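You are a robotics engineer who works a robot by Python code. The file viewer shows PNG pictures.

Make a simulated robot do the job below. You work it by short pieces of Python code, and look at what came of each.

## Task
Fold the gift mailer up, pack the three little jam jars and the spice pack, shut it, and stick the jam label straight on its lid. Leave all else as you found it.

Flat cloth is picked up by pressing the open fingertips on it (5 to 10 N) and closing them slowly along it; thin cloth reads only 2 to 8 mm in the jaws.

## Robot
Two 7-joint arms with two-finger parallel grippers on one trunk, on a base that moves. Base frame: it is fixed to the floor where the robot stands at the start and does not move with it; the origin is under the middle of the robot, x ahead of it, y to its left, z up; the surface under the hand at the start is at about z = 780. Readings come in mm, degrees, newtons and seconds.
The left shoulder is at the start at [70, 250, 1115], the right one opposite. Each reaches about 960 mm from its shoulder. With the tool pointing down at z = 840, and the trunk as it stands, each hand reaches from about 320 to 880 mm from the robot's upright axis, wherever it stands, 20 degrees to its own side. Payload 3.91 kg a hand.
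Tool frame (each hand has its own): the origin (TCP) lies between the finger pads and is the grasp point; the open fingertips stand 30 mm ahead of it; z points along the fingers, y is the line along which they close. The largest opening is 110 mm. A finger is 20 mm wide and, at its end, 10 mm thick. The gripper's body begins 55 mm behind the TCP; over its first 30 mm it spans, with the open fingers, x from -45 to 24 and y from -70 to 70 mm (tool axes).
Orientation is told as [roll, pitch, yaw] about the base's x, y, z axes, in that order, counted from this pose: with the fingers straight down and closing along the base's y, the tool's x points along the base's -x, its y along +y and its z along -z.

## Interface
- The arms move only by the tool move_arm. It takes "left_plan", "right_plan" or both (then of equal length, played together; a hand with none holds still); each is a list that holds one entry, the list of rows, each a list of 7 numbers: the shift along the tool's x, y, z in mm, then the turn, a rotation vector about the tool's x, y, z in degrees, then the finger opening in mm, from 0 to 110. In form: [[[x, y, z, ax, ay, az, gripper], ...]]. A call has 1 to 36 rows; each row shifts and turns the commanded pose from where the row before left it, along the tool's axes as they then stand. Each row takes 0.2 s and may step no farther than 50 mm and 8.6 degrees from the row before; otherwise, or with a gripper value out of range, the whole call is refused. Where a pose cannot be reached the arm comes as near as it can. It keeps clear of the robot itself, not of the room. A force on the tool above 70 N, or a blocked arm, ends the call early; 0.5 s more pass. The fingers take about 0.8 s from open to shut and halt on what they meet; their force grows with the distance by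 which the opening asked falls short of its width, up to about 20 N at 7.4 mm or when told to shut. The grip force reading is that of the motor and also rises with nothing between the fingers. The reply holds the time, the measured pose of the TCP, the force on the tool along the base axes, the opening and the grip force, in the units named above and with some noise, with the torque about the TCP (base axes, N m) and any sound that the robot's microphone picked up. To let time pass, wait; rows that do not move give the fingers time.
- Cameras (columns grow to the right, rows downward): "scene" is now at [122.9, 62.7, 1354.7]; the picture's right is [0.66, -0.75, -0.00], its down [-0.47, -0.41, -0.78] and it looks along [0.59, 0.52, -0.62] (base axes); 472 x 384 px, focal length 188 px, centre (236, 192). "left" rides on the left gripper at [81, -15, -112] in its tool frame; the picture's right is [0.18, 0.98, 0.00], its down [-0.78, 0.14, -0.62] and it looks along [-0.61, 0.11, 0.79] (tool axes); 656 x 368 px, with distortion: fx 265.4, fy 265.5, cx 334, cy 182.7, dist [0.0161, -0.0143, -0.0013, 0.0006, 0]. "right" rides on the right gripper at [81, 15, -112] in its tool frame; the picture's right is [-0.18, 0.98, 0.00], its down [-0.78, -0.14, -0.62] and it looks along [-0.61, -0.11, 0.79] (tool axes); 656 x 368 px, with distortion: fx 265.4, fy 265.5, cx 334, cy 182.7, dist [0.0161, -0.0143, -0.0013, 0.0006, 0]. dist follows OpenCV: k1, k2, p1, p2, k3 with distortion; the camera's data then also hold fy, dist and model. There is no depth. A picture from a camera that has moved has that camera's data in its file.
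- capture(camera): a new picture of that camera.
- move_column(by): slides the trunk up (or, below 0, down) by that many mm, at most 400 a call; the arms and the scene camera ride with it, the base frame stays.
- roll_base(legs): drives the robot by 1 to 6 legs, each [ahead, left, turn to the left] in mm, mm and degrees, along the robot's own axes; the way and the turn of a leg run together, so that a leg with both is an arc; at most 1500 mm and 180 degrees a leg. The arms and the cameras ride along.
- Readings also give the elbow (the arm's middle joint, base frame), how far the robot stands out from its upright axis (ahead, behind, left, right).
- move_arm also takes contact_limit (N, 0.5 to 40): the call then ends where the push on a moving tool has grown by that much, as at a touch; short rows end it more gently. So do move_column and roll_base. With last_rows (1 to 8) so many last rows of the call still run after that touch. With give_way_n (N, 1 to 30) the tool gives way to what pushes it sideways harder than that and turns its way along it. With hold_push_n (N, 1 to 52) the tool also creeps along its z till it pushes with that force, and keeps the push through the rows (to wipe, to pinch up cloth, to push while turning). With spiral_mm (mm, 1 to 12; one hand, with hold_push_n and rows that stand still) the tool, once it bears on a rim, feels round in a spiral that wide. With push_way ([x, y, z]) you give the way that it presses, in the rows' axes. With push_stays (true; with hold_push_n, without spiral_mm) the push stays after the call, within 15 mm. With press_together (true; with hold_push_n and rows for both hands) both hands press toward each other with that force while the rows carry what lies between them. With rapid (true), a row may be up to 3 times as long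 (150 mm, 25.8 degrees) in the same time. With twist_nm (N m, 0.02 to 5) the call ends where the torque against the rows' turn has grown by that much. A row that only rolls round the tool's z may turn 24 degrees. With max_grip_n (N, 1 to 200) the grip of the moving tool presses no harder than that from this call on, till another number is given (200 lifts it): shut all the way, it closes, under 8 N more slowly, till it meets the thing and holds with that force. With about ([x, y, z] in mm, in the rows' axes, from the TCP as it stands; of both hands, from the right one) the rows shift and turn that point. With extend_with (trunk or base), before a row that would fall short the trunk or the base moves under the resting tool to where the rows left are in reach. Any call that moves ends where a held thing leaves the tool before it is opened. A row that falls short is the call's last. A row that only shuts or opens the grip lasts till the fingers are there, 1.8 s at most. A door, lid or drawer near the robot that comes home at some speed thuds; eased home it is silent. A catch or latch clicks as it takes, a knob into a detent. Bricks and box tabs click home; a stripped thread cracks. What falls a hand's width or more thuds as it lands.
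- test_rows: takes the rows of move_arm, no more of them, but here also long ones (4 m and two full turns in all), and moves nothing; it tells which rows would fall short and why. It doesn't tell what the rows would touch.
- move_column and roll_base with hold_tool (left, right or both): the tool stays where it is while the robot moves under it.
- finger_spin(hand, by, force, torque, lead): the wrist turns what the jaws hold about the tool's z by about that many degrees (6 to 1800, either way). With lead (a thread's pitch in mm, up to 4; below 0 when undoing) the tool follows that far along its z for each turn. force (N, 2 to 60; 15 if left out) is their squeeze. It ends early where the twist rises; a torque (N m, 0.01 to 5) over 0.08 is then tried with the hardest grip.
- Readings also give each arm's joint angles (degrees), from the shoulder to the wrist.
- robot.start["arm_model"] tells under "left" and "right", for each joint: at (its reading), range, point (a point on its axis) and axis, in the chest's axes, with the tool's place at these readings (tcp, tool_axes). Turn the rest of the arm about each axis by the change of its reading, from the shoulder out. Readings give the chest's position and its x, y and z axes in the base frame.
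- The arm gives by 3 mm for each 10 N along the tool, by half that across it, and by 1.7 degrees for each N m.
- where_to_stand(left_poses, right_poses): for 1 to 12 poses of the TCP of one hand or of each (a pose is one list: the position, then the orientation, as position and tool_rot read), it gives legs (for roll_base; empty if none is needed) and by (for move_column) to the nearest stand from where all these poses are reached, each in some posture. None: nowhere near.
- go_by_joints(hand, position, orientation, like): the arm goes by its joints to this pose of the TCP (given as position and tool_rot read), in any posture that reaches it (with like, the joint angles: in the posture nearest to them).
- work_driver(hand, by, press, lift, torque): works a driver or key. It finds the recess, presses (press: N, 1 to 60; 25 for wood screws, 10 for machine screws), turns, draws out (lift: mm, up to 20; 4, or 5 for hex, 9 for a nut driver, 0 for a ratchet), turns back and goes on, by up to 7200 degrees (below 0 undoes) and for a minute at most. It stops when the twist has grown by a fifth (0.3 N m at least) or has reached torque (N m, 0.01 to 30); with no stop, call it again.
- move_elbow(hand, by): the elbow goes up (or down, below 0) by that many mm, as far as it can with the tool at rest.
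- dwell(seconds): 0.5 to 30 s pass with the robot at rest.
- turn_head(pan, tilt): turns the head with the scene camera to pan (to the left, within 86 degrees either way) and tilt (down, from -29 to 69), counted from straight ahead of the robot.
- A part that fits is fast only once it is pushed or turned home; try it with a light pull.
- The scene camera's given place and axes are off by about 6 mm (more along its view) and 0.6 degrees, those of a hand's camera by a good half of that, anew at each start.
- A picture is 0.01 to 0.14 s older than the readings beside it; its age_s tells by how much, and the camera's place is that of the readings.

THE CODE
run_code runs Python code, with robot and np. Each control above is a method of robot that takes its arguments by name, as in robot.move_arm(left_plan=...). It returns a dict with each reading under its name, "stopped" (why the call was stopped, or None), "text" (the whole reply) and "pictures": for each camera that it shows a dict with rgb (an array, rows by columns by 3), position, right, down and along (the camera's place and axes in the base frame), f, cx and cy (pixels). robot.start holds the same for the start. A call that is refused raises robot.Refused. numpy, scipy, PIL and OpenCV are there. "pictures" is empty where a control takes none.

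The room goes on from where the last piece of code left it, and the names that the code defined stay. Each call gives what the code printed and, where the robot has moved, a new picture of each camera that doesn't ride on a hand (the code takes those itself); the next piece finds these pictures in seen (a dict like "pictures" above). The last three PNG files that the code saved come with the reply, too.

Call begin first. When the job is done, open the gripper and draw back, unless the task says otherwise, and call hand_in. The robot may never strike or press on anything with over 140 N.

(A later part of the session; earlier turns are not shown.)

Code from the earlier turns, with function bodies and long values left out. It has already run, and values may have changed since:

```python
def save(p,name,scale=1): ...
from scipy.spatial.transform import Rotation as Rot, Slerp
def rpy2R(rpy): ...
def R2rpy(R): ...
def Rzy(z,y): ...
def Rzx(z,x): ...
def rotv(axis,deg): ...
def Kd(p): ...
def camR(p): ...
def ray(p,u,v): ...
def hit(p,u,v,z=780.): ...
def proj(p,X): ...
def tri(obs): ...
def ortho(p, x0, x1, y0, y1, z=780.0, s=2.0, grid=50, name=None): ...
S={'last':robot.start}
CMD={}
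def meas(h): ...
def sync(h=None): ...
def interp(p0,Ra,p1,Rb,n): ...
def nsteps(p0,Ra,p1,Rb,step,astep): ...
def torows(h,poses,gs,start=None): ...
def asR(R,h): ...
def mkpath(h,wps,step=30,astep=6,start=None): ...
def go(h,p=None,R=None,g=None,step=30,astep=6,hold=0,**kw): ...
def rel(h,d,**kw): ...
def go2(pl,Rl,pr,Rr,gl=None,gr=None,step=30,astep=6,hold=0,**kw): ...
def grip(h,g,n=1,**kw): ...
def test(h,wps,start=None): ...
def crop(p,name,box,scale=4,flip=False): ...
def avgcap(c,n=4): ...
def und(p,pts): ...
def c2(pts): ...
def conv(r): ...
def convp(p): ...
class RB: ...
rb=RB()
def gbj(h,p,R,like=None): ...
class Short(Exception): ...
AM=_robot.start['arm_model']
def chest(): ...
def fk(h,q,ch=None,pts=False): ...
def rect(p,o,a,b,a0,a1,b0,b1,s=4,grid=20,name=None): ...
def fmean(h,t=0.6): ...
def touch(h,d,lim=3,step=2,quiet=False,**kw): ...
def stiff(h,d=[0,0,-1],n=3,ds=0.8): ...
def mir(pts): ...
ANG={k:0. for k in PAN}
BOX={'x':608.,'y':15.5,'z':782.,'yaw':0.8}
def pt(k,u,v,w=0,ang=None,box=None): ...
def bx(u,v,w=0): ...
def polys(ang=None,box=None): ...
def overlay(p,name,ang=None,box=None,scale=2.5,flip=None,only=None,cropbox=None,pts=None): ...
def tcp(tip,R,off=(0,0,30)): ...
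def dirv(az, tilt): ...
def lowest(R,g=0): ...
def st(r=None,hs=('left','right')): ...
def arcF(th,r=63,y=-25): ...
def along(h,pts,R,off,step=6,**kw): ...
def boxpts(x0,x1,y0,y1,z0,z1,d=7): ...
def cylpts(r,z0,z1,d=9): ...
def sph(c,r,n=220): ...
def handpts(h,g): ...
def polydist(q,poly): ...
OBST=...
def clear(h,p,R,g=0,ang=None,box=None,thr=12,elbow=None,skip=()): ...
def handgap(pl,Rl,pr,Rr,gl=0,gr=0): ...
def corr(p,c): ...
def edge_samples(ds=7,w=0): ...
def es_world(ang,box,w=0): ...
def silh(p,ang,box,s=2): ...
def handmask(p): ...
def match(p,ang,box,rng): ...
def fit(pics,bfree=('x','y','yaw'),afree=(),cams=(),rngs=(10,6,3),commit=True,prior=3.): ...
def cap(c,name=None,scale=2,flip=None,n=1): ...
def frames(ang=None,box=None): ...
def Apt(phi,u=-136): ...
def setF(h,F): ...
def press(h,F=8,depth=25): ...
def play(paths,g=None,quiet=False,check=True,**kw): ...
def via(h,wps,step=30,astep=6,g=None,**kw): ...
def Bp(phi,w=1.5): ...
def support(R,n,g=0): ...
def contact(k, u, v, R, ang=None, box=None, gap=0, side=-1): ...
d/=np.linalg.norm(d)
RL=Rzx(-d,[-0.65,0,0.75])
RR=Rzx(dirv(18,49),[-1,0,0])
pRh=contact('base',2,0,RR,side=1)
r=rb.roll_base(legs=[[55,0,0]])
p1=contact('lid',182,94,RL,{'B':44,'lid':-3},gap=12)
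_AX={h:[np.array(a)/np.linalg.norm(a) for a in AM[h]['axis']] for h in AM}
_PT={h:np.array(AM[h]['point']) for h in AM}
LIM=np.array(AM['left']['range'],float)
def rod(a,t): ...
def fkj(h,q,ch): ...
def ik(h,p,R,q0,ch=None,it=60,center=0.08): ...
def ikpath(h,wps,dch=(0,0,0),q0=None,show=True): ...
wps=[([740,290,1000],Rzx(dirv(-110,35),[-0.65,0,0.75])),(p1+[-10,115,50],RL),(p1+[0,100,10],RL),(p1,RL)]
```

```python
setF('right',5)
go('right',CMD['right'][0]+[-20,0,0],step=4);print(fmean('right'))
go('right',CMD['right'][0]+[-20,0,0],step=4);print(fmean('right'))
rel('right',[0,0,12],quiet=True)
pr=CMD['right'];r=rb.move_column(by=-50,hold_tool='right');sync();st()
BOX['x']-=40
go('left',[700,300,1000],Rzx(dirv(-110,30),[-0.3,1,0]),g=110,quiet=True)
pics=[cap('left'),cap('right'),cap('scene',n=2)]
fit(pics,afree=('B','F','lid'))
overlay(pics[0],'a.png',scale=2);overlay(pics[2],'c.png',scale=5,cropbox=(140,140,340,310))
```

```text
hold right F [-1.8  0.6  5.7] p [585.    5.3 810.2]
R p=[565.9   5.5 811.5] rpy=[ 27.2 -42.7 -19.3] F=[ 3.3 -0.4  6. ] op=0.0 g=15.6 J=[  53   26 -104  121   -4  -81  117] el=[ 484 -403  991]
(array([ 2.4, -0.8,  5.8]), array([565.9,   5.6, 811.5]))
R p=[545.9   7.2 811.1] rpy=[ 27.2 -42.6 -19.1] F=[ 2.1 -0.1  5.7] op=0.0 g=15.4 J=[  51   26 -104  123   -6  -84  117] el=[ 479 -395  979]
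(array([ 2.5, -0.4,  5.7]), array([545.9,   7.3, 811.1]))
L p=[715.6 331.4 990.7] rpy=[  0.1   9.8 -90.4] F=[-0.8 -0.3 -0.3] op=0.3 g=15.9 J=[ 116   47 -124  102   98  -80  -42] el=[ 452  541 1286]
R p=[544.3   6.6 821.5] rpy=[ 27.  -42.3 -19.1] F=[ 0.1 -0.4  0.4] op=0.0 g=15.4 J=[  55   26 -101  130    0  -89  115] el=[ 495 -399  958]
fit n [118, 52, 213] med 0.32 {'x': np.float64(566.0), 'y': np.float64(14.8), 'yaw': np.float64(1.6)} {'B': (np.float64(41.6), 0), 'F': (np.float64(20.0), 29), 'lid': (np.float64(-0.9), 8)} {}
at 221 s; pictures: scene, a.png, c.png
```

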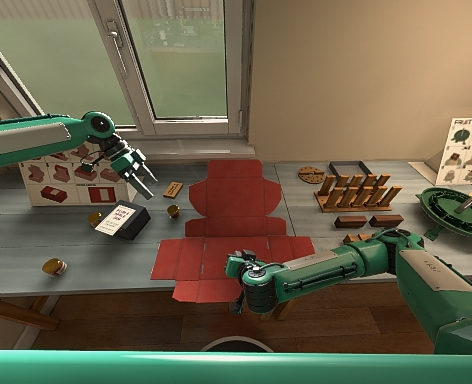

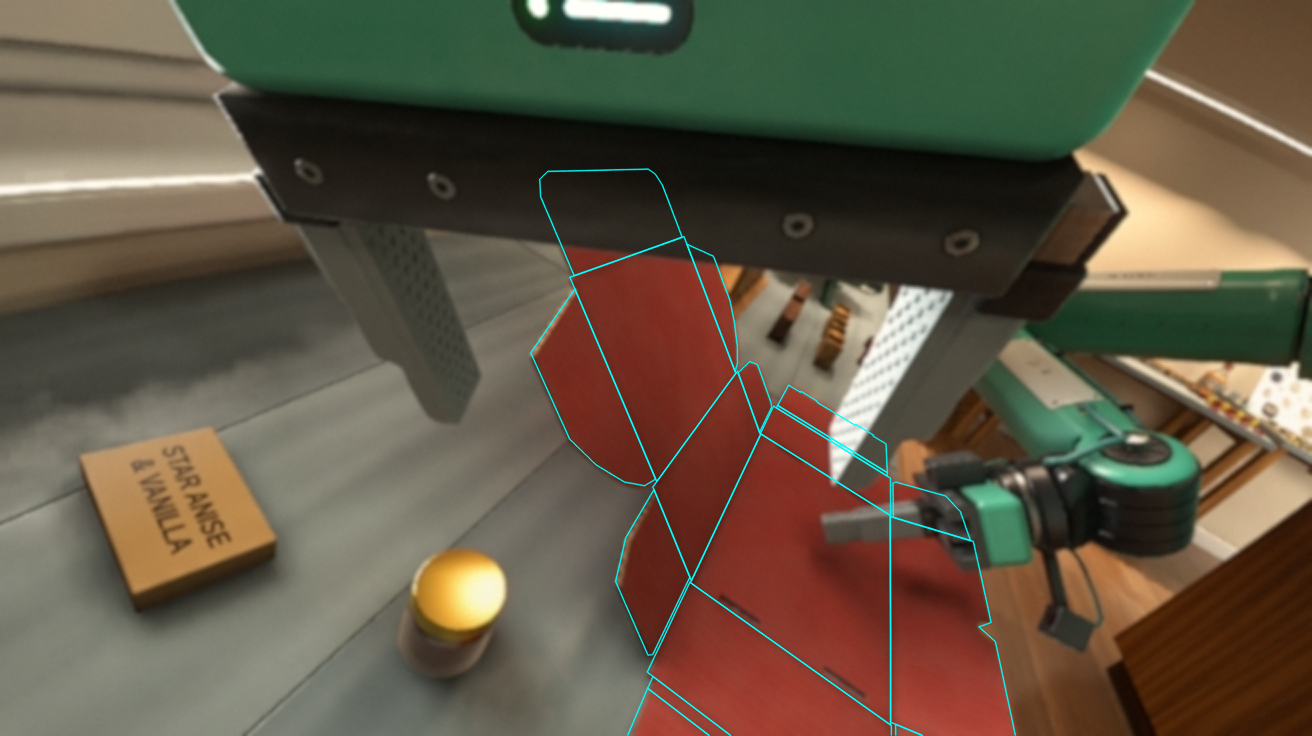

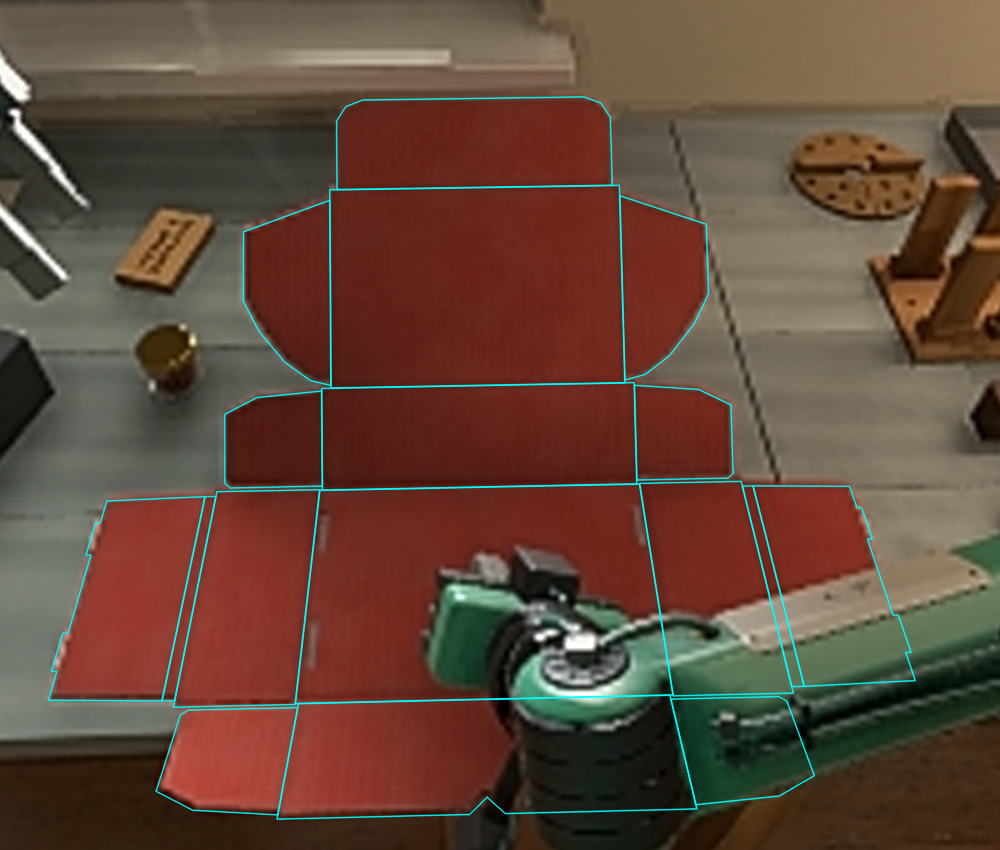

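```python
pl=pics[0];print(hit(pl,656-458/2,368-590/2,826),hit(pl,656-440/2,368-650/2,782),tri([(pl,655.5-458/2,367.5-590/2),(pics[2],140+166/5-.5,140+347/5-.5)]))
def chk(h,wps,g=0,ang=None,box=None,thr=12,step=15,skip=(),start=None):
    out={}
    for p,R in mkpath(h,wps,step,8,start):
        for k,v in clear(h,p,R,g,ang,box,thr,skip=skip).items(): out[k]=min(v,out.get(k,99))
    print('chk',h,out);return out
pa_=contact('lid',225,205,RL,gap=10);pb_=contact('lid',215,96,RL,gap=8);pc_=contact('lid',190,94,RL,gap=6)
wps=[(pa_+[-25,25,60],RL),(pa_,RL),(pb_,RL),(pc_,RL)]
chk('left',wps,thr=25);ikpath('left',wps);test('left',wps)
```

```text
[739.2 273.6 826. ] [735.1 277.1 782. ] (array([742.5, 268.3, 820. ]), [2.7, 0.6])
chk left {'wrist/card': 0, 'f+/DL': 8, 'f-/DL': 8, 'body/jarA': 17, 'f-/lid': 6, 'f+/lid': 6, 'body/DL': 10, 'body/lid': 15, 'body/T': 21}
[755.9 272.7 931.4] [  70   37  -79   51  148 -111   41] err 0.0 worst 0.0 el [ 511  482 1056]
[780.9 247.7 871.4] [  66   26  -74   34  139 -115   34] err 1.1 worst 1.1 el [ 536  415 1022]
[775.  138.5 866.4] [  62   20  -64   42  132 -107   43] err 0.0 worst 1.1 el [537 378 992]
[754.8 135.9 851.6] [  58   22  -62   48  130 -104   45] err 0.0 worst 1.1 el [522 393 973]
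every row is in reach
at 221 s; pictures: scene
```

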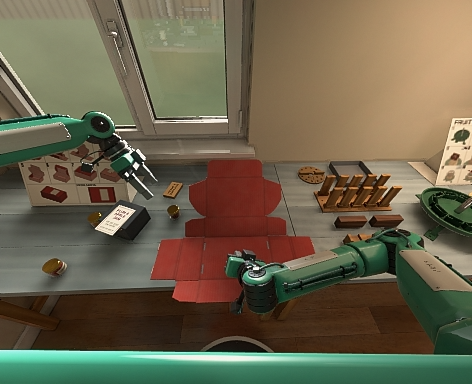

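```python
OBST['jarA']=((716,762),(250,296),(780,828))
pRh=contact('base',2,0,RR,side=1);go('right',pRh+[0,0,10],RR,quiet=True);press('right',F=17)
wps=[(pa_+[-40,0,60],RL),(pa_,RL),(pb_,RL),(pc_,RL)]
chk('left',wps,thr=25)
grip('left',0,quiet=True)
via('left',wps[:1],step=20);via('left',wps[1:],step=12)
overlay(cap('left'),'a.png',scale=2);overlay(cap('scene'),'c.png',scale=4,cropbox=(60,110,340,310))
```

```text
STOPPED: stopped in row 7 (right hand): the force on the tool changed by as much as was asked; the 
surface z 783.0
hold right F [ 0.  -3.8 17.2] p [546.6   8.5 809. ]
chk left {'f-/DL': 8, 'f+/DL': 8, 'f-/lid': 6, 'f+/lid': 6, 'body/DL': 10, 'body/lid': 15, 'body/T': 21, 'body/jarA': 24}
L p=[740.6 247.8 932.2] rpy=[-62.5  55.9 -15.9] F=[-0.4  0.1  0.5] op=0.0 g=15.1 J=[  74   38  -89   57  154 -104   40] el=[ 510  494 1077]
L p=[756.9 134.8 849.1] rpy=[-62.4  55.8 -15.9] F=[-0.   0.6 -1. ] op=0.0 g=15.3 J=[  66   24  -82   47  146 -100   38] el=[ 539  399 1010]
at 235 s; pictures: scene, a.png, c.png
```

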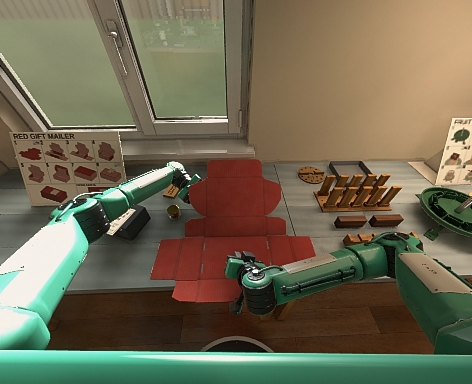

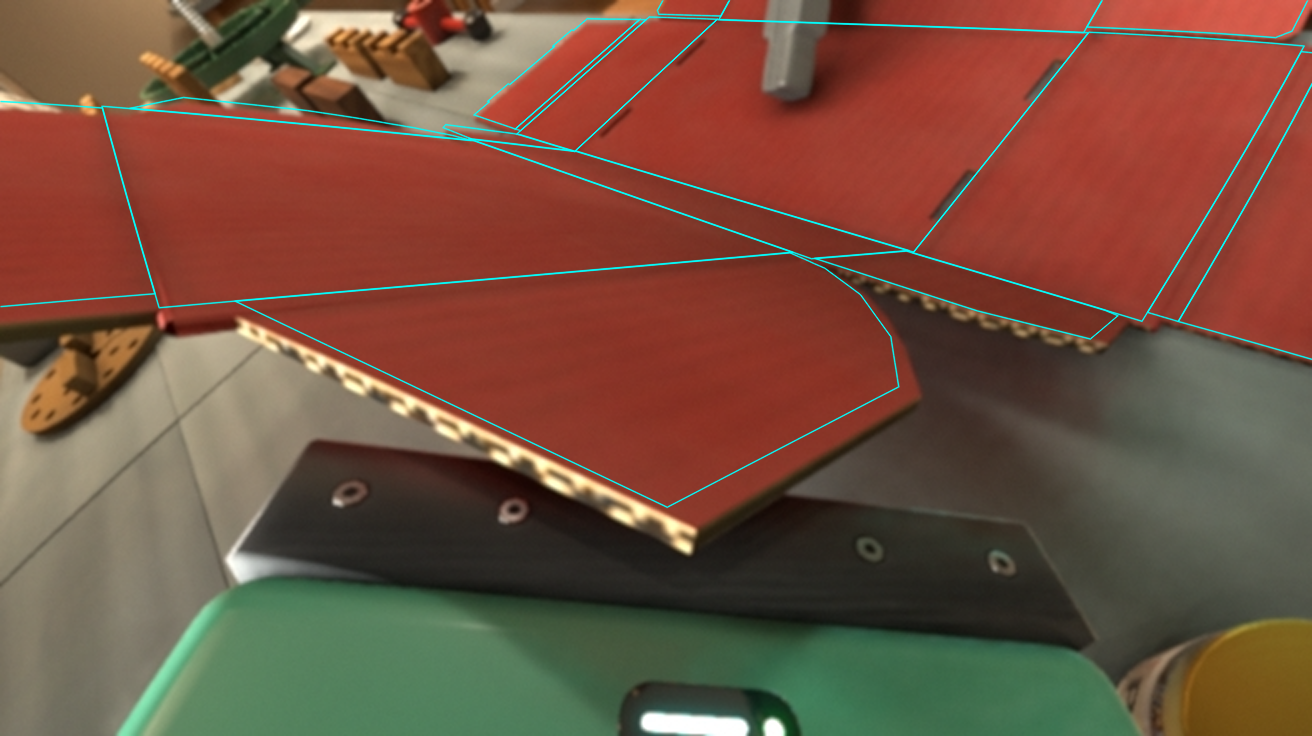

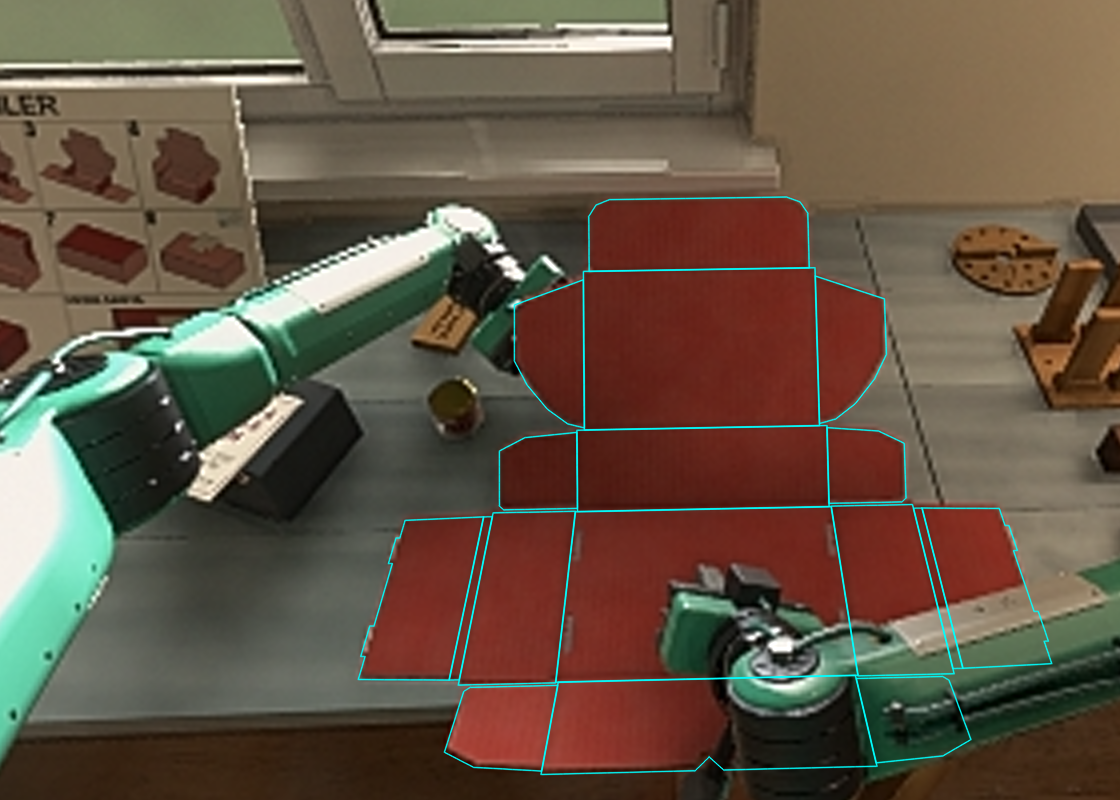

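```python
def Lp(B,gap=0): return contact('lid',np.interp(B,[42,70],[190,172]),94,RL,{'B':B,'lid':2},gap=gap)
def sweep(h,ps,R=None,step=8,**kw): return play({h:mkpath(h,[(p,R) for p in ps],step=step)},quiet=True,**kw)
sweep('left',[Lp(B) for B in np.arange(42,96,4)]);print(fmean('left',1),fmean('right'))
overlay(cap('left'),'a.png',{'B':94,'lid':5},scale=1.5)
sweep('left',[Lp(B) for B in np.arange(98,119,4)]);print(fmean('left',1.5),fmean('right'))
overlay(cap('left'),'b.png',{'B':118,'lid':5},scale=1.5)
sweep('left',[Lp(B) for B in np.arange(114,72,-4)]);st()
ANG.update(B=88,lid=0)
pics=[cap('left'),cap('right'),cap('scene',n=2)]
fit(pics,afree=('B','F','lid'))
overlay(pics[0],'c.png',scale=2)
```

```text
(array([ 2.2,  1. , -0.8]), array([663.8, 132. , 885.8])) (array([-0. , -0.5, 16.3]), array([546.7,   8.7, 809. ]))
(array([2.1, 0.6, 0.2]), array([622.7, 131.3, 878.3])) (array([ 0.2, -0.3, 16.5]), array([546.7,   8.7, 809. ]))
L p=[697.4 134.5 876.5] rpy=[-62.5  55.8 -15.9] F=[ 0.4 -0.1  0. ] op=0.0 g=14.8 J=[ 64  34 -80  69 146 -91  46] el=[ 505  463 1017]
R p=[546.7   8.7 809. ] rpy=[ 28.  -43.4 -19.6] F=[-0.5 -0.3 16.5] op=0.0 g=16.1 J=[  54   26 -102  128   -2  -88  115] el=[ 489 -397  943]
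fit n [136, 43, 181] med 0.29 {'x': np.float64(567.8), 'y': np.float64(14.7), 'yaw': np.float64(1.8)} {'B': (np.float64(80.3), 22), 'F': (np.float64(21.8), 14), 'lid': (np.float64(3.2), 3)} {}
at 247 s; pictures: scene, a.png, b.png, c.png
```

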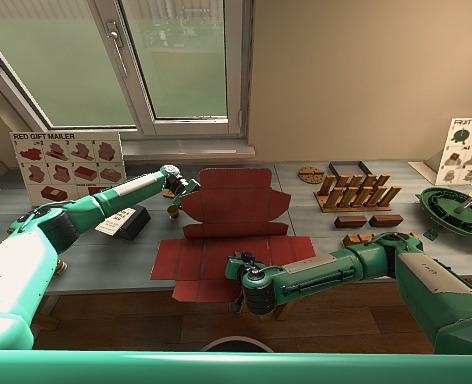

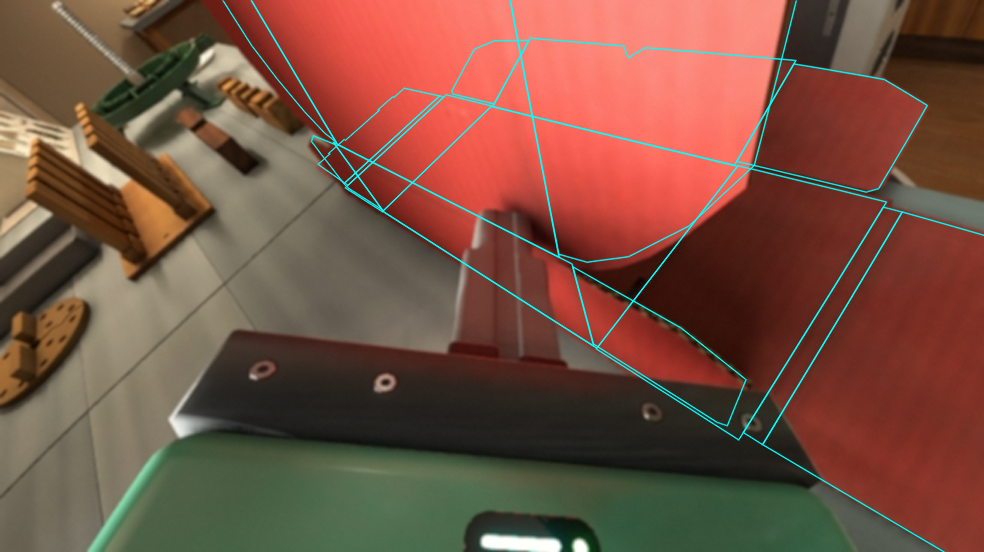

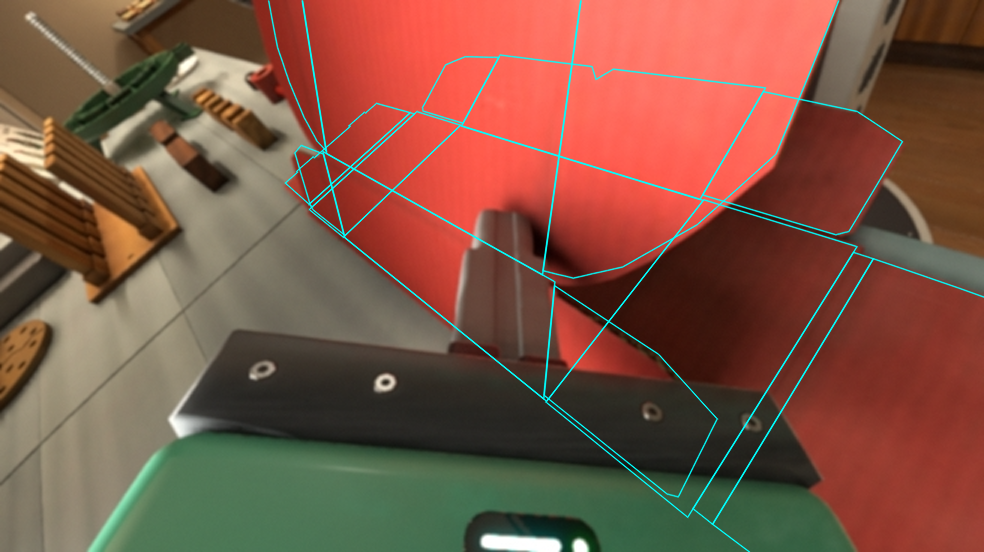

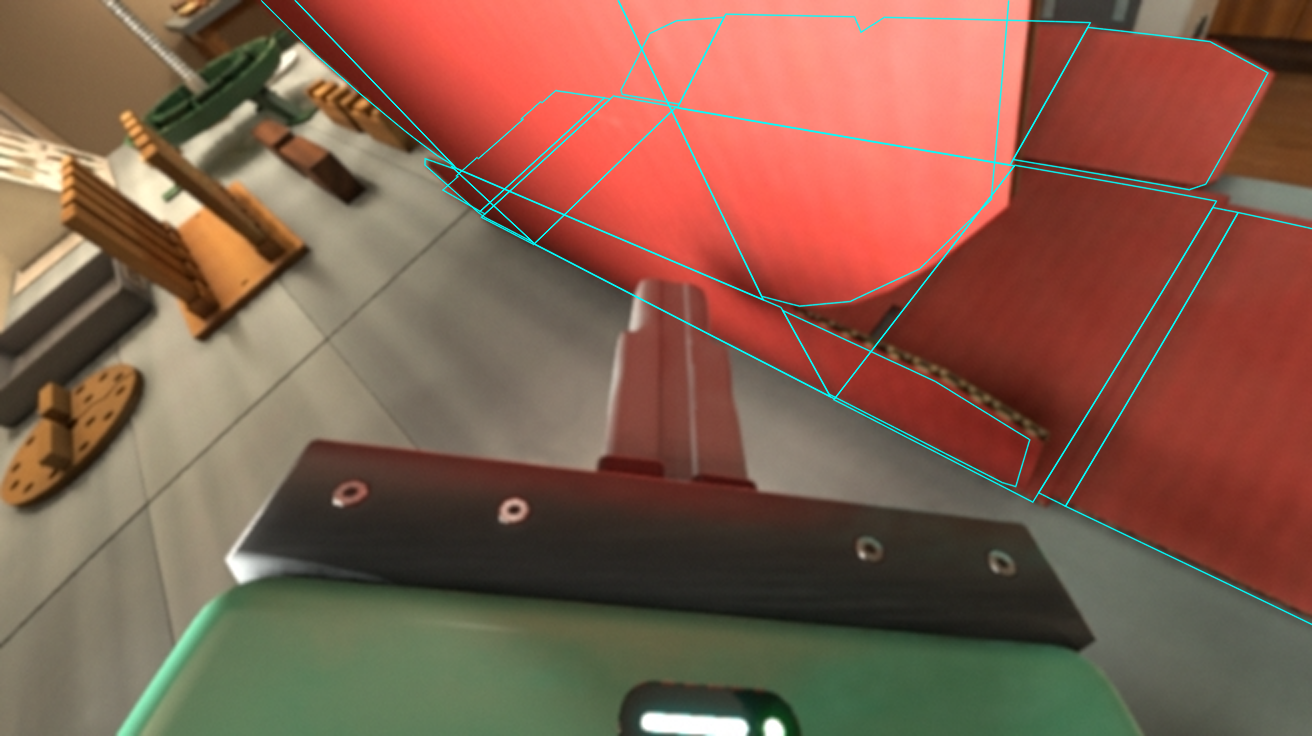

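```python
for B,l in[(126,3),(129,5),(132,5)]: print(clear('right',*meas('right'),0,{'B':B,'lid':l},thr=20,elbow=S['last']['right_elbow']))
def Lp2(B,gap=0): return contact('B',138,96,RL,{'B':B},gap=gap)
for B in(80,128): print(clear('left',Lp2(B),RL,0,{'B':B},thr=20))
```

```text
{'f+/base': -1, 'f+/table': 3, 'f-/base': -1, 'f-/table': 0, 'cam/F': 13}
{'f+/base': -1, 'f+/table': 3, 'f-/base': -1, 'f-/table': 0, 'body/lid': 10, 'cam/F': 13, 'wrist/T': 18, 'fore/T': 16}
{'f+/base': -1, 'f+/table': 3, 'f-/base': -1, 'f-/table': 0, 'body/lid': 2, 'cam/F': 13, 'wrist/lid': 18, 'wrist/T': 3, 'fore/lid': 18, 'fore/T': 4}
{'f+/B': 0, 'f+/lid': 8, 'f+/BEL': 8, 'f+/DL': 11, 'f-/B': 5, 'f-/lid': 8, 'f-/BEL': 16, 'f-/DL': 13, 'body/jarA': 0, 'wrist/jarA': 18}
{'f+/B': 0, 'f+/lid': 4, 'f+/BEL': 10, 'f+/DL': 8, 'f-/B': 7, 'f-/lid': 10, 'f-/BEL': 20, 'f-/DL': 16, 'body/BEL': 19, 'wrist/jarA': 11}
at 247 s; pictures: none, as the robot has not moved
```

```python
d=np.array([0.55,0.64,0.53]);d/=np.linalg.norm(d)
RL=Rzx(-d,[-0.75,0.1,0.65])
wps=[(CMD['left'][0]+[15,0,10],None),(Lp2(80,14),RL)]
chk('left',wps,thr=20)
for B in(80,100,128): print(clear('left',Lp2(B),RL,0,{'B':B},thr=20))
via('left',wps,step=15)
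sweep('left',[Lp2(B) for B in np.arange(78,127,4)],step=6);print(fmean('left',1.5),fmean('right'))
pics=[cap('left'),cap('scene',n=2)];ANG.update(B=124,lid=4);fit(pics,afree=('B','lid'))
overlay(pics[0],'a.png',scale=1.5);overlay(pics[1],'b.png',scale=4,cropbox=(120,130,340,310))
```

```text
chk left {'f+/lid': 16, 'f+/DL': 18, 'f+/B': 14, 'f-/lid': 19, 'f+/BEL': 19, 'f-/B': 17}
{'f+/B': 0, 'f+/lid': 7, 'f+/BEL': 7, 'f+/DL': 9, 'f-/B': 2, 'f-/lid': 6, 'f-/BEL': 14, 'f-/DL': 10, 'cam/DL': 10}
{'f+/B': 0, 'f+/lid': 7, 'f+/BEL': 9, 'f+/DL': 10, 'f-/B': 4, 'f-/lid': 7, 'f-/BEL': 17, 'f-/DL': 13}
{'f+/B': 0, 'f+/lid': 5, 'f+/BEL': 9, 'f+/DL': 8, 'f-/B': 6, 'f-/lid': 7, 'f-/BEL': 19, 'f-/DL': 15}
L p=[695.2 133.6 852.6] rpy=[-45.4  40.9  -8. ] F=[-0.4  0.1 -0.6] op=0.0 g=14.2 J=[ 67  35 -83  74 132 -85  40] el=[ 510  472 1034]
(array([1.9, 0.6, 1.7]), array([629.4, 131.4, 853.1])) (array([ 0.1,  0.2, 17.1]), array([546.6,   8.7, 809. ]))
fit n [105, 431] med 0.23 {'x': np.float64(568.0), 'y': np.float64(15.3), 'yaw': np.float64(1.8)} {'B': (np.float64(120.9), 88), 'lid': (np.float64(0.8), 76)} {}
at 254 s; pictures: scene, a.png, b.png
```

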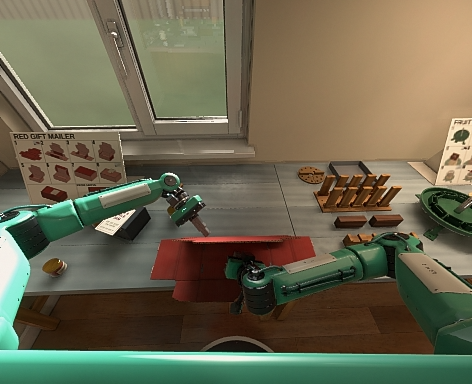

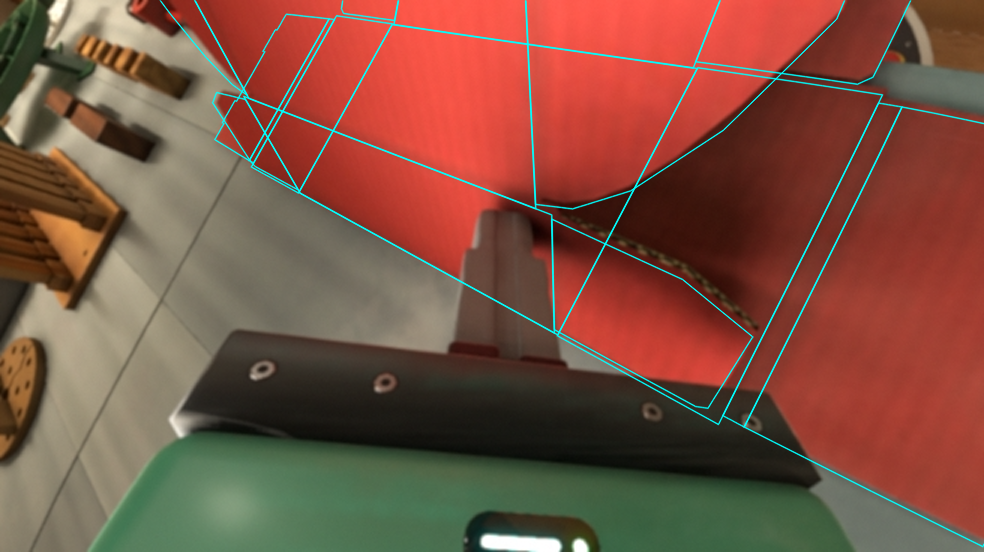

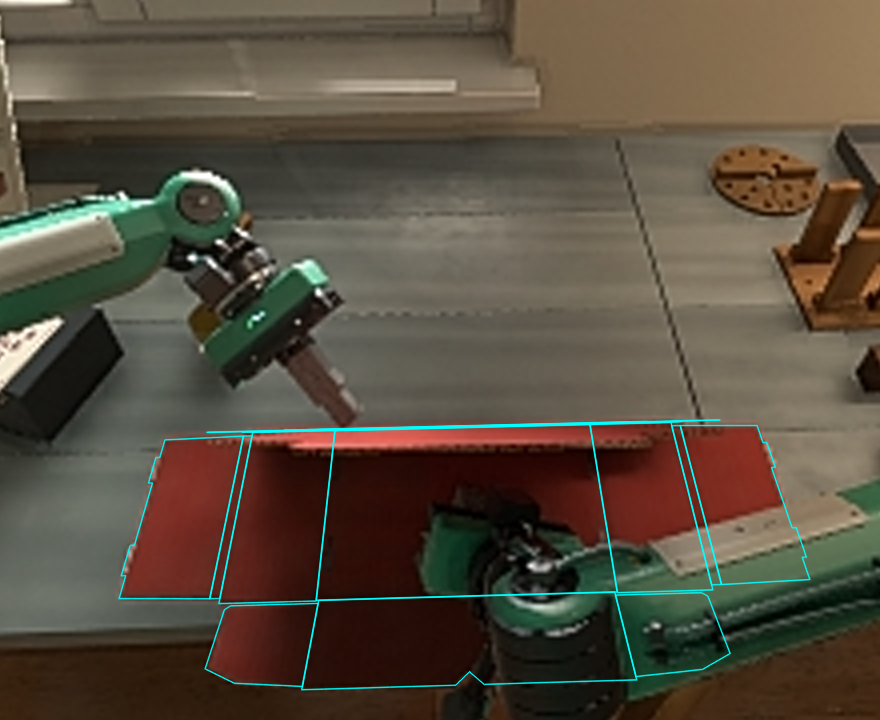

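```python
sweep('left',[Lp2(B) for B in (128,130,131.5)],step=4);print(fmean('left',1.5),fmean('right'))
sweep('left',[Lp2(B) for B in np.arange(128,75,-4)]+[Lp2(78,12)],step=6)
ANG.update(B=88,lid=2)
pics=[cap('left'),cap('right'),cap('scene',n=2)];fit(pics,afree=('B','lid'))
overlay(pics[0],'a.png',scale=1.5);overlay(pics[2],'b.png',scale=4,cropbox=(120,110,340,310))
```

```text
(array([ 2.6, -1.5,  1. ]), array([625.1, 131.7, 848.8])) (array([ 0. ,  0. , 16.8]), array([546.6,   8.7, 809. ]))
fit n [130, 37, 113] med 0.27 {'x': np.float64(567.1), 'y': np.float64(13.1), 'yaw': np.float64(1.9)} {'B': (np.float64(101.7), 33), 'lid': (np.float64(-20.6), 1)} {}
at 260 s; pictures: scene, a.png, b.png
```

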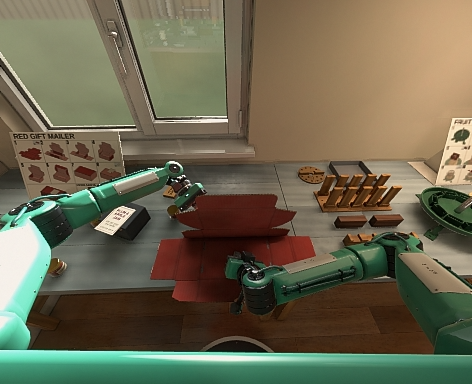

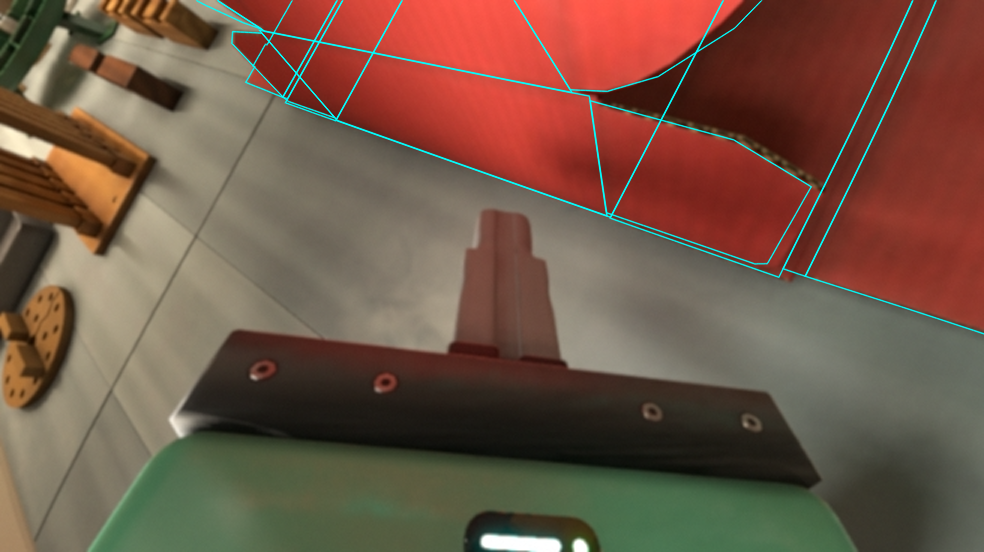

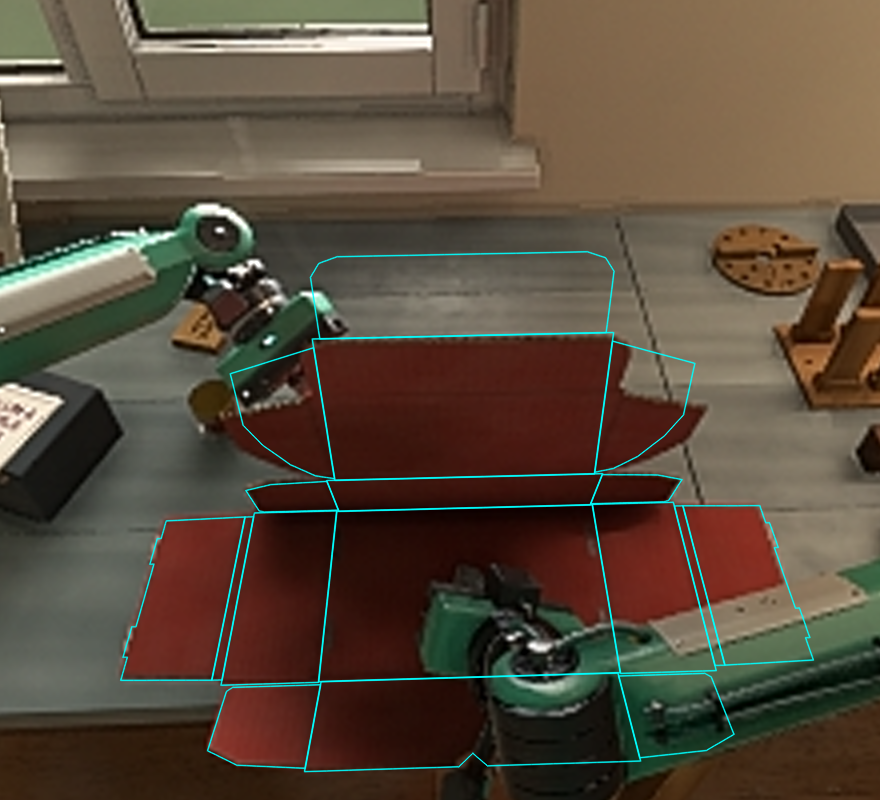

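```python
ANG.update(B=102,lid=1);fit(pics,afree=('B','lid'))
d=np.array([-0.50,0.66,0.56]);d/=np.linalg.norm(d)
RLi=Rzx(-d,[0.0,0.65,-0.75])
def Li(B,gap=0): return contact('B',136,98,RLi,{'B':B},gap=gap,side=1)
for Rc in([0,0.65,-0.75],[0,-0.65,0.75],[-0.8,-0.6,0],[0.8,0.6,0]):
    RLi=Rzx(-d,Rc);print(Rc,clear('left',Li(102),RLi,0,thr=25),handgap(Li(102,10),RLi,*meas('right')),R2rpy(RLi),ikpath('left',[(Li(102)+[0,100,60],RLi),(Li(102),RLi)]))
```

```text
fit n [131, 43, 166] med 0.26 {'x': np.float64(567.0), 'y': np.float64(13.4), 'yaw': np.float64(1.9)} {'B': (np.float64(101.2), 33), 'lid': (np.float64(0.6), 2)} {}
[601.  232.9 914.5] [ 50  77 -74 132  63 -23 -17] err 0.0 worst 0.0 el [ 282  644 1101]
[601.  132.9 854.5] [ 41  59 -72 129  33 -33   4] err 0.0 worst 0.0 el [ 347  591 1000]
[0, 0.65, -0.75] {'f+/B': 1, 'f+/lid': 4, 'f+/BEL': 7, 'f+/DL': 7, 'f-/B': 10, 'f-/lid': 13, 'f-/BEL': 17, 'f-/DL': 18, 'body/DL': -1} 83 [ 30.3 -49.5 -90.4] 5.887026951035369e-13
[601.  232.9 914.5] [ 52  77 -75 132  63 -23 164] err 0.0 worst 0.0 el [ 283  644 1102]
[601.  132.9 854.5] [ 17  50 -43 129  44 -44 162] err 0.0 worst 0.0 el [289 555 913]
[0, -0.65, 0.75] {'f+/B': 10, 'f+/lid': 13, 'f+/BEL': 17, 'f+/DL': 18, 'f-/B': 1, 'f-/lid': 4, 'f-/BEL': 7, 'f-/DL': 7, 'body/DL': -1, 'cam/DL': 25} 85 [-30.3  49.5  89.6] 6.901200313803441e-13
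[598.8 232.8 914. ] [ 54  78 -78 132  62 -22  98] err 0.0 worst 0.0 el [ 283  645 1107]
[598.8 132.8 854. ] [ 40  59 -71 130  33 -33 117] err 0.0 worst 0.0 el [344 591 998]
[-0.8, -0.6, 0] {'f+/B': 6, 'f+/lid': 14, 'f+/BEL': 11, 'f+/DL': 15, 'f-/B': 1, 'f-/lid': 6, 'f-/BEL': 10, 'f-/DL': 7, 'body/lid': 24, 'body/DL': -1} 93 [-55.9  -0.1  37.1] 5.281144597932819e-13
[598.8 232.8 914. ] [ 121   67 -147  133  164   10  172] err 116.9 worst 116.9 el [ 347  622 1236]
[598.8 132.8 854. ] [  90   53 -129  130  164   27  172] err 48.9 worst 116.9 el [ 446  571 1151]
[0.8, 0.6, 0] {'f+/B': 1, 'f+/lid': 6, 'f+/BEL': 10, 'f+/DL': 7, 'f-/B': 6, 'f-/lid': 14, 'f-/BEL': 11, 'f-/DL': 15, 'body/lid': 24, 'body/DL': -1} 93 [  55.9    0.1 -142.9] 116.85588743571438
at 260 s; pictures: none, as the robot has not moved
```

```python
def Rat(az,tilt,roll):
    z=dirv(az,tilt);x0=-dirv(az,tilt+90) if tilt!=0 else -dirv(az,90)   # roll 0: camera underneath/behind
    return Rzx(z,x0)@rotv([0,0,1],roll)
def search(h,fn,azs,tilts,rolls,other=None,top=6,thr=40,g=0,ikc=True,go_=0):
    # fn(R)->list of (tcp,ang)
    res=[]
    for az in azs:
        for tl in tilts:
            for ro in rolls:
                R=Rat(az,tl,ro);m=thr;who=''
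                for p,an in fn(R):
                    for k,v in clear(h,p,R,g,an,None,thr).items():
                        if k[:2] not in('f+','f-') and v<m: m=v;who=k
                    if other is not None and m>5:
                        v=(handgap(p,R,*other,g,go_) if h=='left' else handgap(*other,p,R,go_,g))-15
                        if v<m: m=v;who='hand'
                    if m<3: break
                res.append((m,az,tl,ro,who))
    res.sort(key=lambda r:-r[0]);n=0
    for m,az,tl,ro,who in res:
        R=Rat(az,tl,ro);q=np.array(S['last'][h+'_joint angles']);p0,R0_=CMD[h];w=0;ps=[p for p,an in fn(R)]
        if ikc:
            for pp,Rr in interp(p0,R0_,ps[0],R,nsteps(p0,R0_,ps[0],R,150,35)): q,e,el=ik(h,pp,Rr,q,it=16)
            w=e
            for pp in ps[1:]: q,e,el=ik(h,pp,R,q,it=16);w=max(w,e)
            if w>2: continue
        print(m,who,'az',az,'tilt',tl,'roll',ro,q.round().astype(int),el.round().astype(int) if ikc else '');n+=1
        if n>=top or m<3: break
import time;t0=time.time()
search('left',lambda R:[(contact('B',136,100,R,{'B':B},side=1,gap=g_),{'B':B}) for B,g_ in((101,0),(65,0))],[-25,-35,-45],[55,62,68],range(-180,180,45),other=meas('right'))
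print(time.time()-t0)
```

```text
36 hand az -25 tilt 68 roll -180 [  60   50 -102  129  159   58   93] [ 427  554 1025]
32 body/DL az -25 tilt 68 roll 90 [  68   49 -112  129  -22  -60    9] [ 449  548 1052]
31 body/DL az -35 tilt 62 roll -45 [ 41  54 -76 129   1 -43 107] [364 571 980]
31 body/DL az -45 tilt 62 roll 135 [  80   54 -119  126  164   31  138] [ 438  573 1114]
30 hand az -25 tilt 62 roll -45 [ 43  50 -80 130  -7 -56 117] [383 554 969]
30 body/DL az -25 tilt 68 roll -135 [  80   44 -126  129  157   64   65] [ 486  526 1100]
1.4088432788848877
at 260 s; pictures: none, as the robot has not moved
```

```python
RLi=Rat(-35,62,-45)
def Li(B,gap=0): return contact('B',136,100,RLi,{'B':B},gap=gap,side=1)
wps=[([700,260,930],None),([640,300,960],Rat(-90,45,0)),([560,230,900],RLi),(Li(101,20),RLi)]
chk('left',wps,thr=20);ikpath('left',wps)
print(min(handgap(p,R,*meas('right')) for p,R in mkpath('left',wps)))
```

```text
chk left {'f+/B': 20}
[700. 260. 930.] [ 68  47 -75  76 133 -99  40] err 0.0 worst 0.0 el [ 466  536 1064]
[640. 300. 960.] [ 52  70 -54 109 117 -69 -61] err 0.0 worst 0.0 el [ 322  629 1080]
[560. 230. 900.] [  6  73 -40 142   9 -33  97] err 0.0 worst 0.0 el [ 225  637 1038]
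[577.8 129.7 848.8] [ 11  48 -49 135   4 -47  85] err 0.0 worst 0.0 el [261 547 895]
63
at 260 s; pictures: none, as the robot has not moved
```

```python
wps=[([700,260,930],None),([640,290,950],Rat(-80,50,-30)),([585,220,890],RLi),(Li(101,20),RLi)]
chk('left',wps,thr=20)
via('left',wps[:3],step=20);via('left',wps[3:],step=12)
def backB(to):
    sweep('left',[Li(B) for B in np.arange(104,to-1,-4)],step=5);f=fmean('left',1)[0]
    pics=[cap('left'),cap('scene')];a,b,c=fit(pics,bfree=(),afree=('B',),commit=False) if False else (0,0,0)
    sweep('left',[Li(B) for B in np.arange(to,105,4)]+[Li(104,8)],step=6)
    pics=[cap('left'),cap('right'),cap('scene',n=2)];fit(pics,afree=('B',));print(to,f);return pics
ANG['B']=97
pics=backB(80)
overlay(pics[0],'a.png',scale=1.5);overlay(pics[2],'b.png',scale=4,cropbox=(120,110,340,310))
```

```text
chk left {'f-/DL': 11, 'f+/BEL': 13, 'f+/DL': 16, 'f-/BEL': 15, 'f+/B': 17, 'f-/B': 17, 'f-/lid': 18, 'f+/lid': 19}
L p=[585.3 221.8 890.1] rpy=[-53.2 -38.6  30.2] F=[ 0.3 -0.   0.1] op=0.0 g=14.7 J=[ 23  71 -56 138   7 -34 102] el=[ 264  634 1036]
L p=[578.7 129.9 849.5] rpy=[-53.1 -38.5  30.1] F=[-0.4 -0.3  0.4] op=0.0 g=15.4 J=[ 21  52 -60 135  -1 -46  97] el=[298 567 925]
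fit n [33, 51, 149] med 0.45 {'x': np.float64(567.9), 'y': np.float64(14.9), 'yaw': np.float64(1.6)} {'B': (np.float64(87.8), 0)} {}
80 [-0.2 -0.4  0.1]
at 275 s; pictures: scene, a.png, b.png
```

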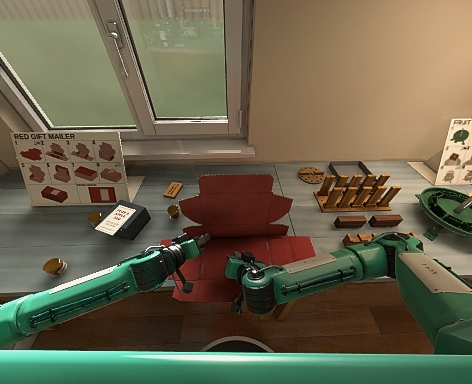

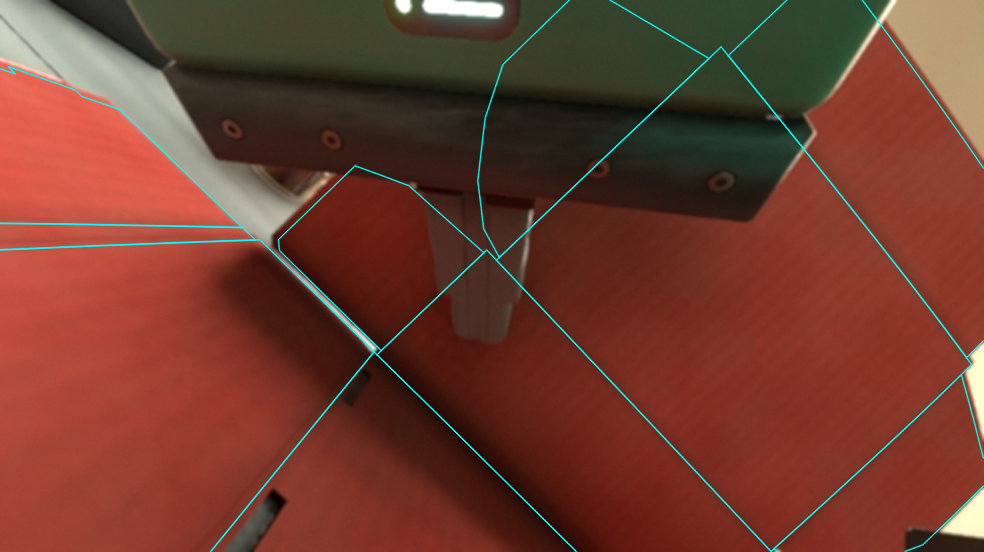

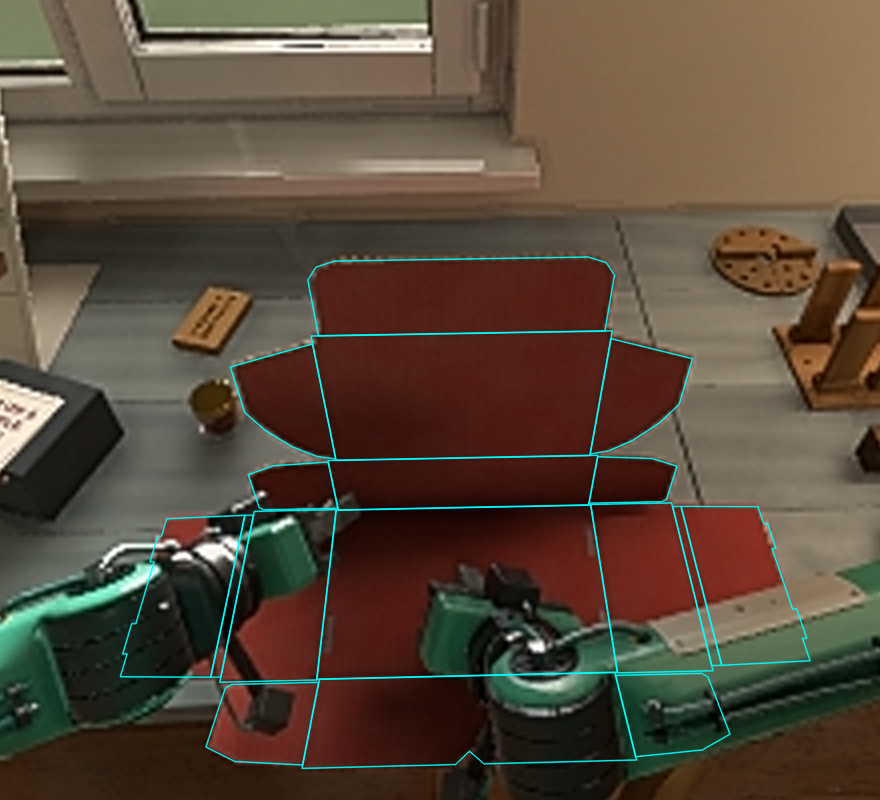

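```python
def earpath(k,sg,angs,az0,az1,tilt,roll,uu,rr=54,gap0=0):
    out=[]
    for a in angs:
        R=Rat(np.interp(a,[0,110],[az0,az1]),tilt,roll)
        out.append((contact(k,uu,sg*(117.5+rr),R,{k:a}),R,{k:a}))
    return out
def evalpath(h,path,other=None,thr=30,g=0):
    out={}
    for p,R,an in path:
        for k,v in clear(h,p,R,g,an,None,thr).items(): out[k]=min(v,out.get(k,99))
        if other is not None:
            v=handgap(p,R,*other) if h=='left' else handgap(*other,p,R);out['hand']=min(v,out.get('hand',999))
    return out
for az0,az1,tl,ro in[(-110,-75,52,0),(-110,-75,45,0),(-110,-75,55,180),(-115,-70,50,90),(-115,-70,50,-90),(-105,-70,45,0)]:
    pth=earpath('BEL',1,range(0,121,15),az0,az1,tl,ro,76.5+42)
    print(az0,az1,tl,ro,{k:v for k,v in evalpath('left',pth,meas('right')).items() if k[:2] not in('f+','f-') or 'BEL' not in k})
```

```text
-110 -75 52 0 {'body/jarA': 29, 'cam/disp': 0, 'hand': 90, 'body/DL': 9}
-110 -75 45 0 {'cam/disp': 0, 'hand': 90, 'body/DL': 6}
-110 -75 55 180 {'body/jarA': 15, 'hand': 90, 'body/DL': 11}
-115 -70 50 90 {'body/DL': 13, 'body/jarA': 6, 'hand': 89}
-115 -70 50 -90 {'body/DL': 11, 'body/jarA': 6, 'hand': 89}
-105 -70 45 0 {'cam/disp': 0, 'hand': 89, 'body/DL': 11}
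at 275 s; pictures: none, as the robot has not moved
```

```python
for az0,az1,tl,ro in[(-105,-60,55,180),(-105,-60,50,180),(-100,-55,55,180),(-105,-60,50,-135),(-105,-60,50,135),(-105,-60,52,90),(-105,-60,52,-90),(-105,-60,52,-45)]:
    pth=earpath('BEL',1,range(0,121,15),az0,az1,tl,ro,76.5+46)
    print(az0,az1,tl,ro,{k:v for k,v in evalpath('left',pth,meas('right')).items() if k[:2] not in('f+','f-') or 'BEL' not in k})
    print('   ',ikpath('left',[([640,260,900],pth[0][1]),(pth[0][0],pth[0][1]),(pth[-1][0],pth[-1][1])]))
```

```text
-105 -60 55 180 {'body/jarA': 19, 'hand': 89, 'body/DL': 29}
[640. 260. 900.] [ 44  59 -52 100 122 -75 101] err 0.0 worst 0.0 el [ 356  594 1019]
[660.7 212.6 844.7] [ 43  51 -55  94 116 -73 100] err 0.0 worst 0.0 el [384 558 980]
[580.8 133.7 847.1] [ 12  48 -38 129  54 -46 171] err 0.0 worst 0.0 el [267 550 902]
    4.343860191893401e-13
-105 -60 50 180 {'body/jarA': 28, 'hand': 87, 'body/DL': 25}
[640. 260. 900.] [ 45  59 -52 101 117 -76 104] err 0.0 worst 0.0 el [ 359  594 1022]
[660.5 211.  846.8] [ 44  51 -56  96 111 -73 104] err 0.0 worst 0.0 el [388 558 985]
[581.2 133.  849.2] [ 13  45 -36 130  53 -56 172] err 0.0 worst 0.0 el [275 536 890]
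    4.575395070786926e-13
-100 -55 55 180 {'body/jarA': 21, 'hand': 84}
[640. 260. 900.] [ 41  60 -50 102 121 -71 104] err 0.0 worst 0.0 el [ 344  599 1018]
[658.4 213.  844.7] [ 40  52 -53  97 114 -68 104] err 0.0 worst 0.0 el [370 565 978]
[578.8 132.9 847.1] [  3  39 -27 131  48 -55 169] err 0.0 worst 0.0 el [228 503 851]
    4.766388187413901e-13
-105 -60 50 -135 {'hand': 90, 'body/disp': 29, 'body/DL': 18}
[640. 260. 900.] [ 54  62 -64 101 121 -71  56] err 0.0 worst 0.0 el [ 365  602 1053]
[662.3 211.1 846.7] [ 51  53 -65  96 116 -68  57] err 0.0 worst 0.0 el [ 398  567 1012]
[580.  134.9 849.2] [ 36  58 -65 130  49 -40 144] err 0.0 worst 0.0 el [335 589 989]
    6.171123205657107e-13
-105 -60 50 135 {'body/DL': 28, 'body/jarA': 15, 'hand': 88, 'cam/DL': 25}
[640. 260. 900.] [ 38  56 -42 101 112 -81 151] err 0.0 worst 0.0 el [353 581 990]
[662.3 211.1 846.7] [ 40  48 -49  96 107 -77 150] err 0.0 worst 0.0 el [383 548 964]
[580.  134.9 849.2] [  -2  -10    6  130   36 -102  172] err 2.0 worst 21.8 el [200 191 772]
    21.752469415058428
-105 -60 52 90 {'body/DL': 22, 'body/disp': 28, 'body/jarA': 14, 'hand': 89}
[640. 260. 900.] [ 45  59 -53 101 -61  75  13] err 0.0 worst 0.0 el [ 358  595 1023]
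[660.6 211.7 845.9] [ 45  51 -58  95 -66  71  12] err 0.0 worst 0.0 el [389 561 990]
[581.  133.3 848.3] [  32   57  -60  129 -131   39   96] err 0.0 worst 0.0 el [324 586 976]
    8.430737806070374e-13
-105 -60 52 -90 {'body/DL': 21, 'body/jarA': 10, 'hand': 89, 'body/disp': 28}
[640. 260. 900.] [ 61  63 -74 101 128 -68   7] err 0.0 worst 0.0 el [ 371  607 1076]
[660.6 211.7 845.9] [ 56  54 -73  95 122 -65   8] err 0.0 worst 0.0 el [ 404  573 1033]
[581.  133.3 848.3] [ 45  60 -76 129  45 -33 105] err 0.0 worst 0.0 el [ 351  596 1017]
    4.599289024251308e-13
-105 -60 52 -45 {'body/DL': 28, 'body/jarA': 12, 'cam/disp': 2, 'hand': 90}
[640. 260. 900.] [ 66  64 -82 101 130 -66 -40] err 0.0 worst 0.0 el [ 375  608 1092]
[662.5 211.7 845.9] [ 60  55 -79  95 125 -63 -39] err 0.0 worst 0.0 el [ 411  574 1048]
[579.9 135.2 848.4] [ 49  61 -81 130  43 -31  64] err 0.0 worst 0.0 el [ 358  599 1032]
    4.1292374855410673e-13
at 275 s; pictures: none, as the robot has not moved
```

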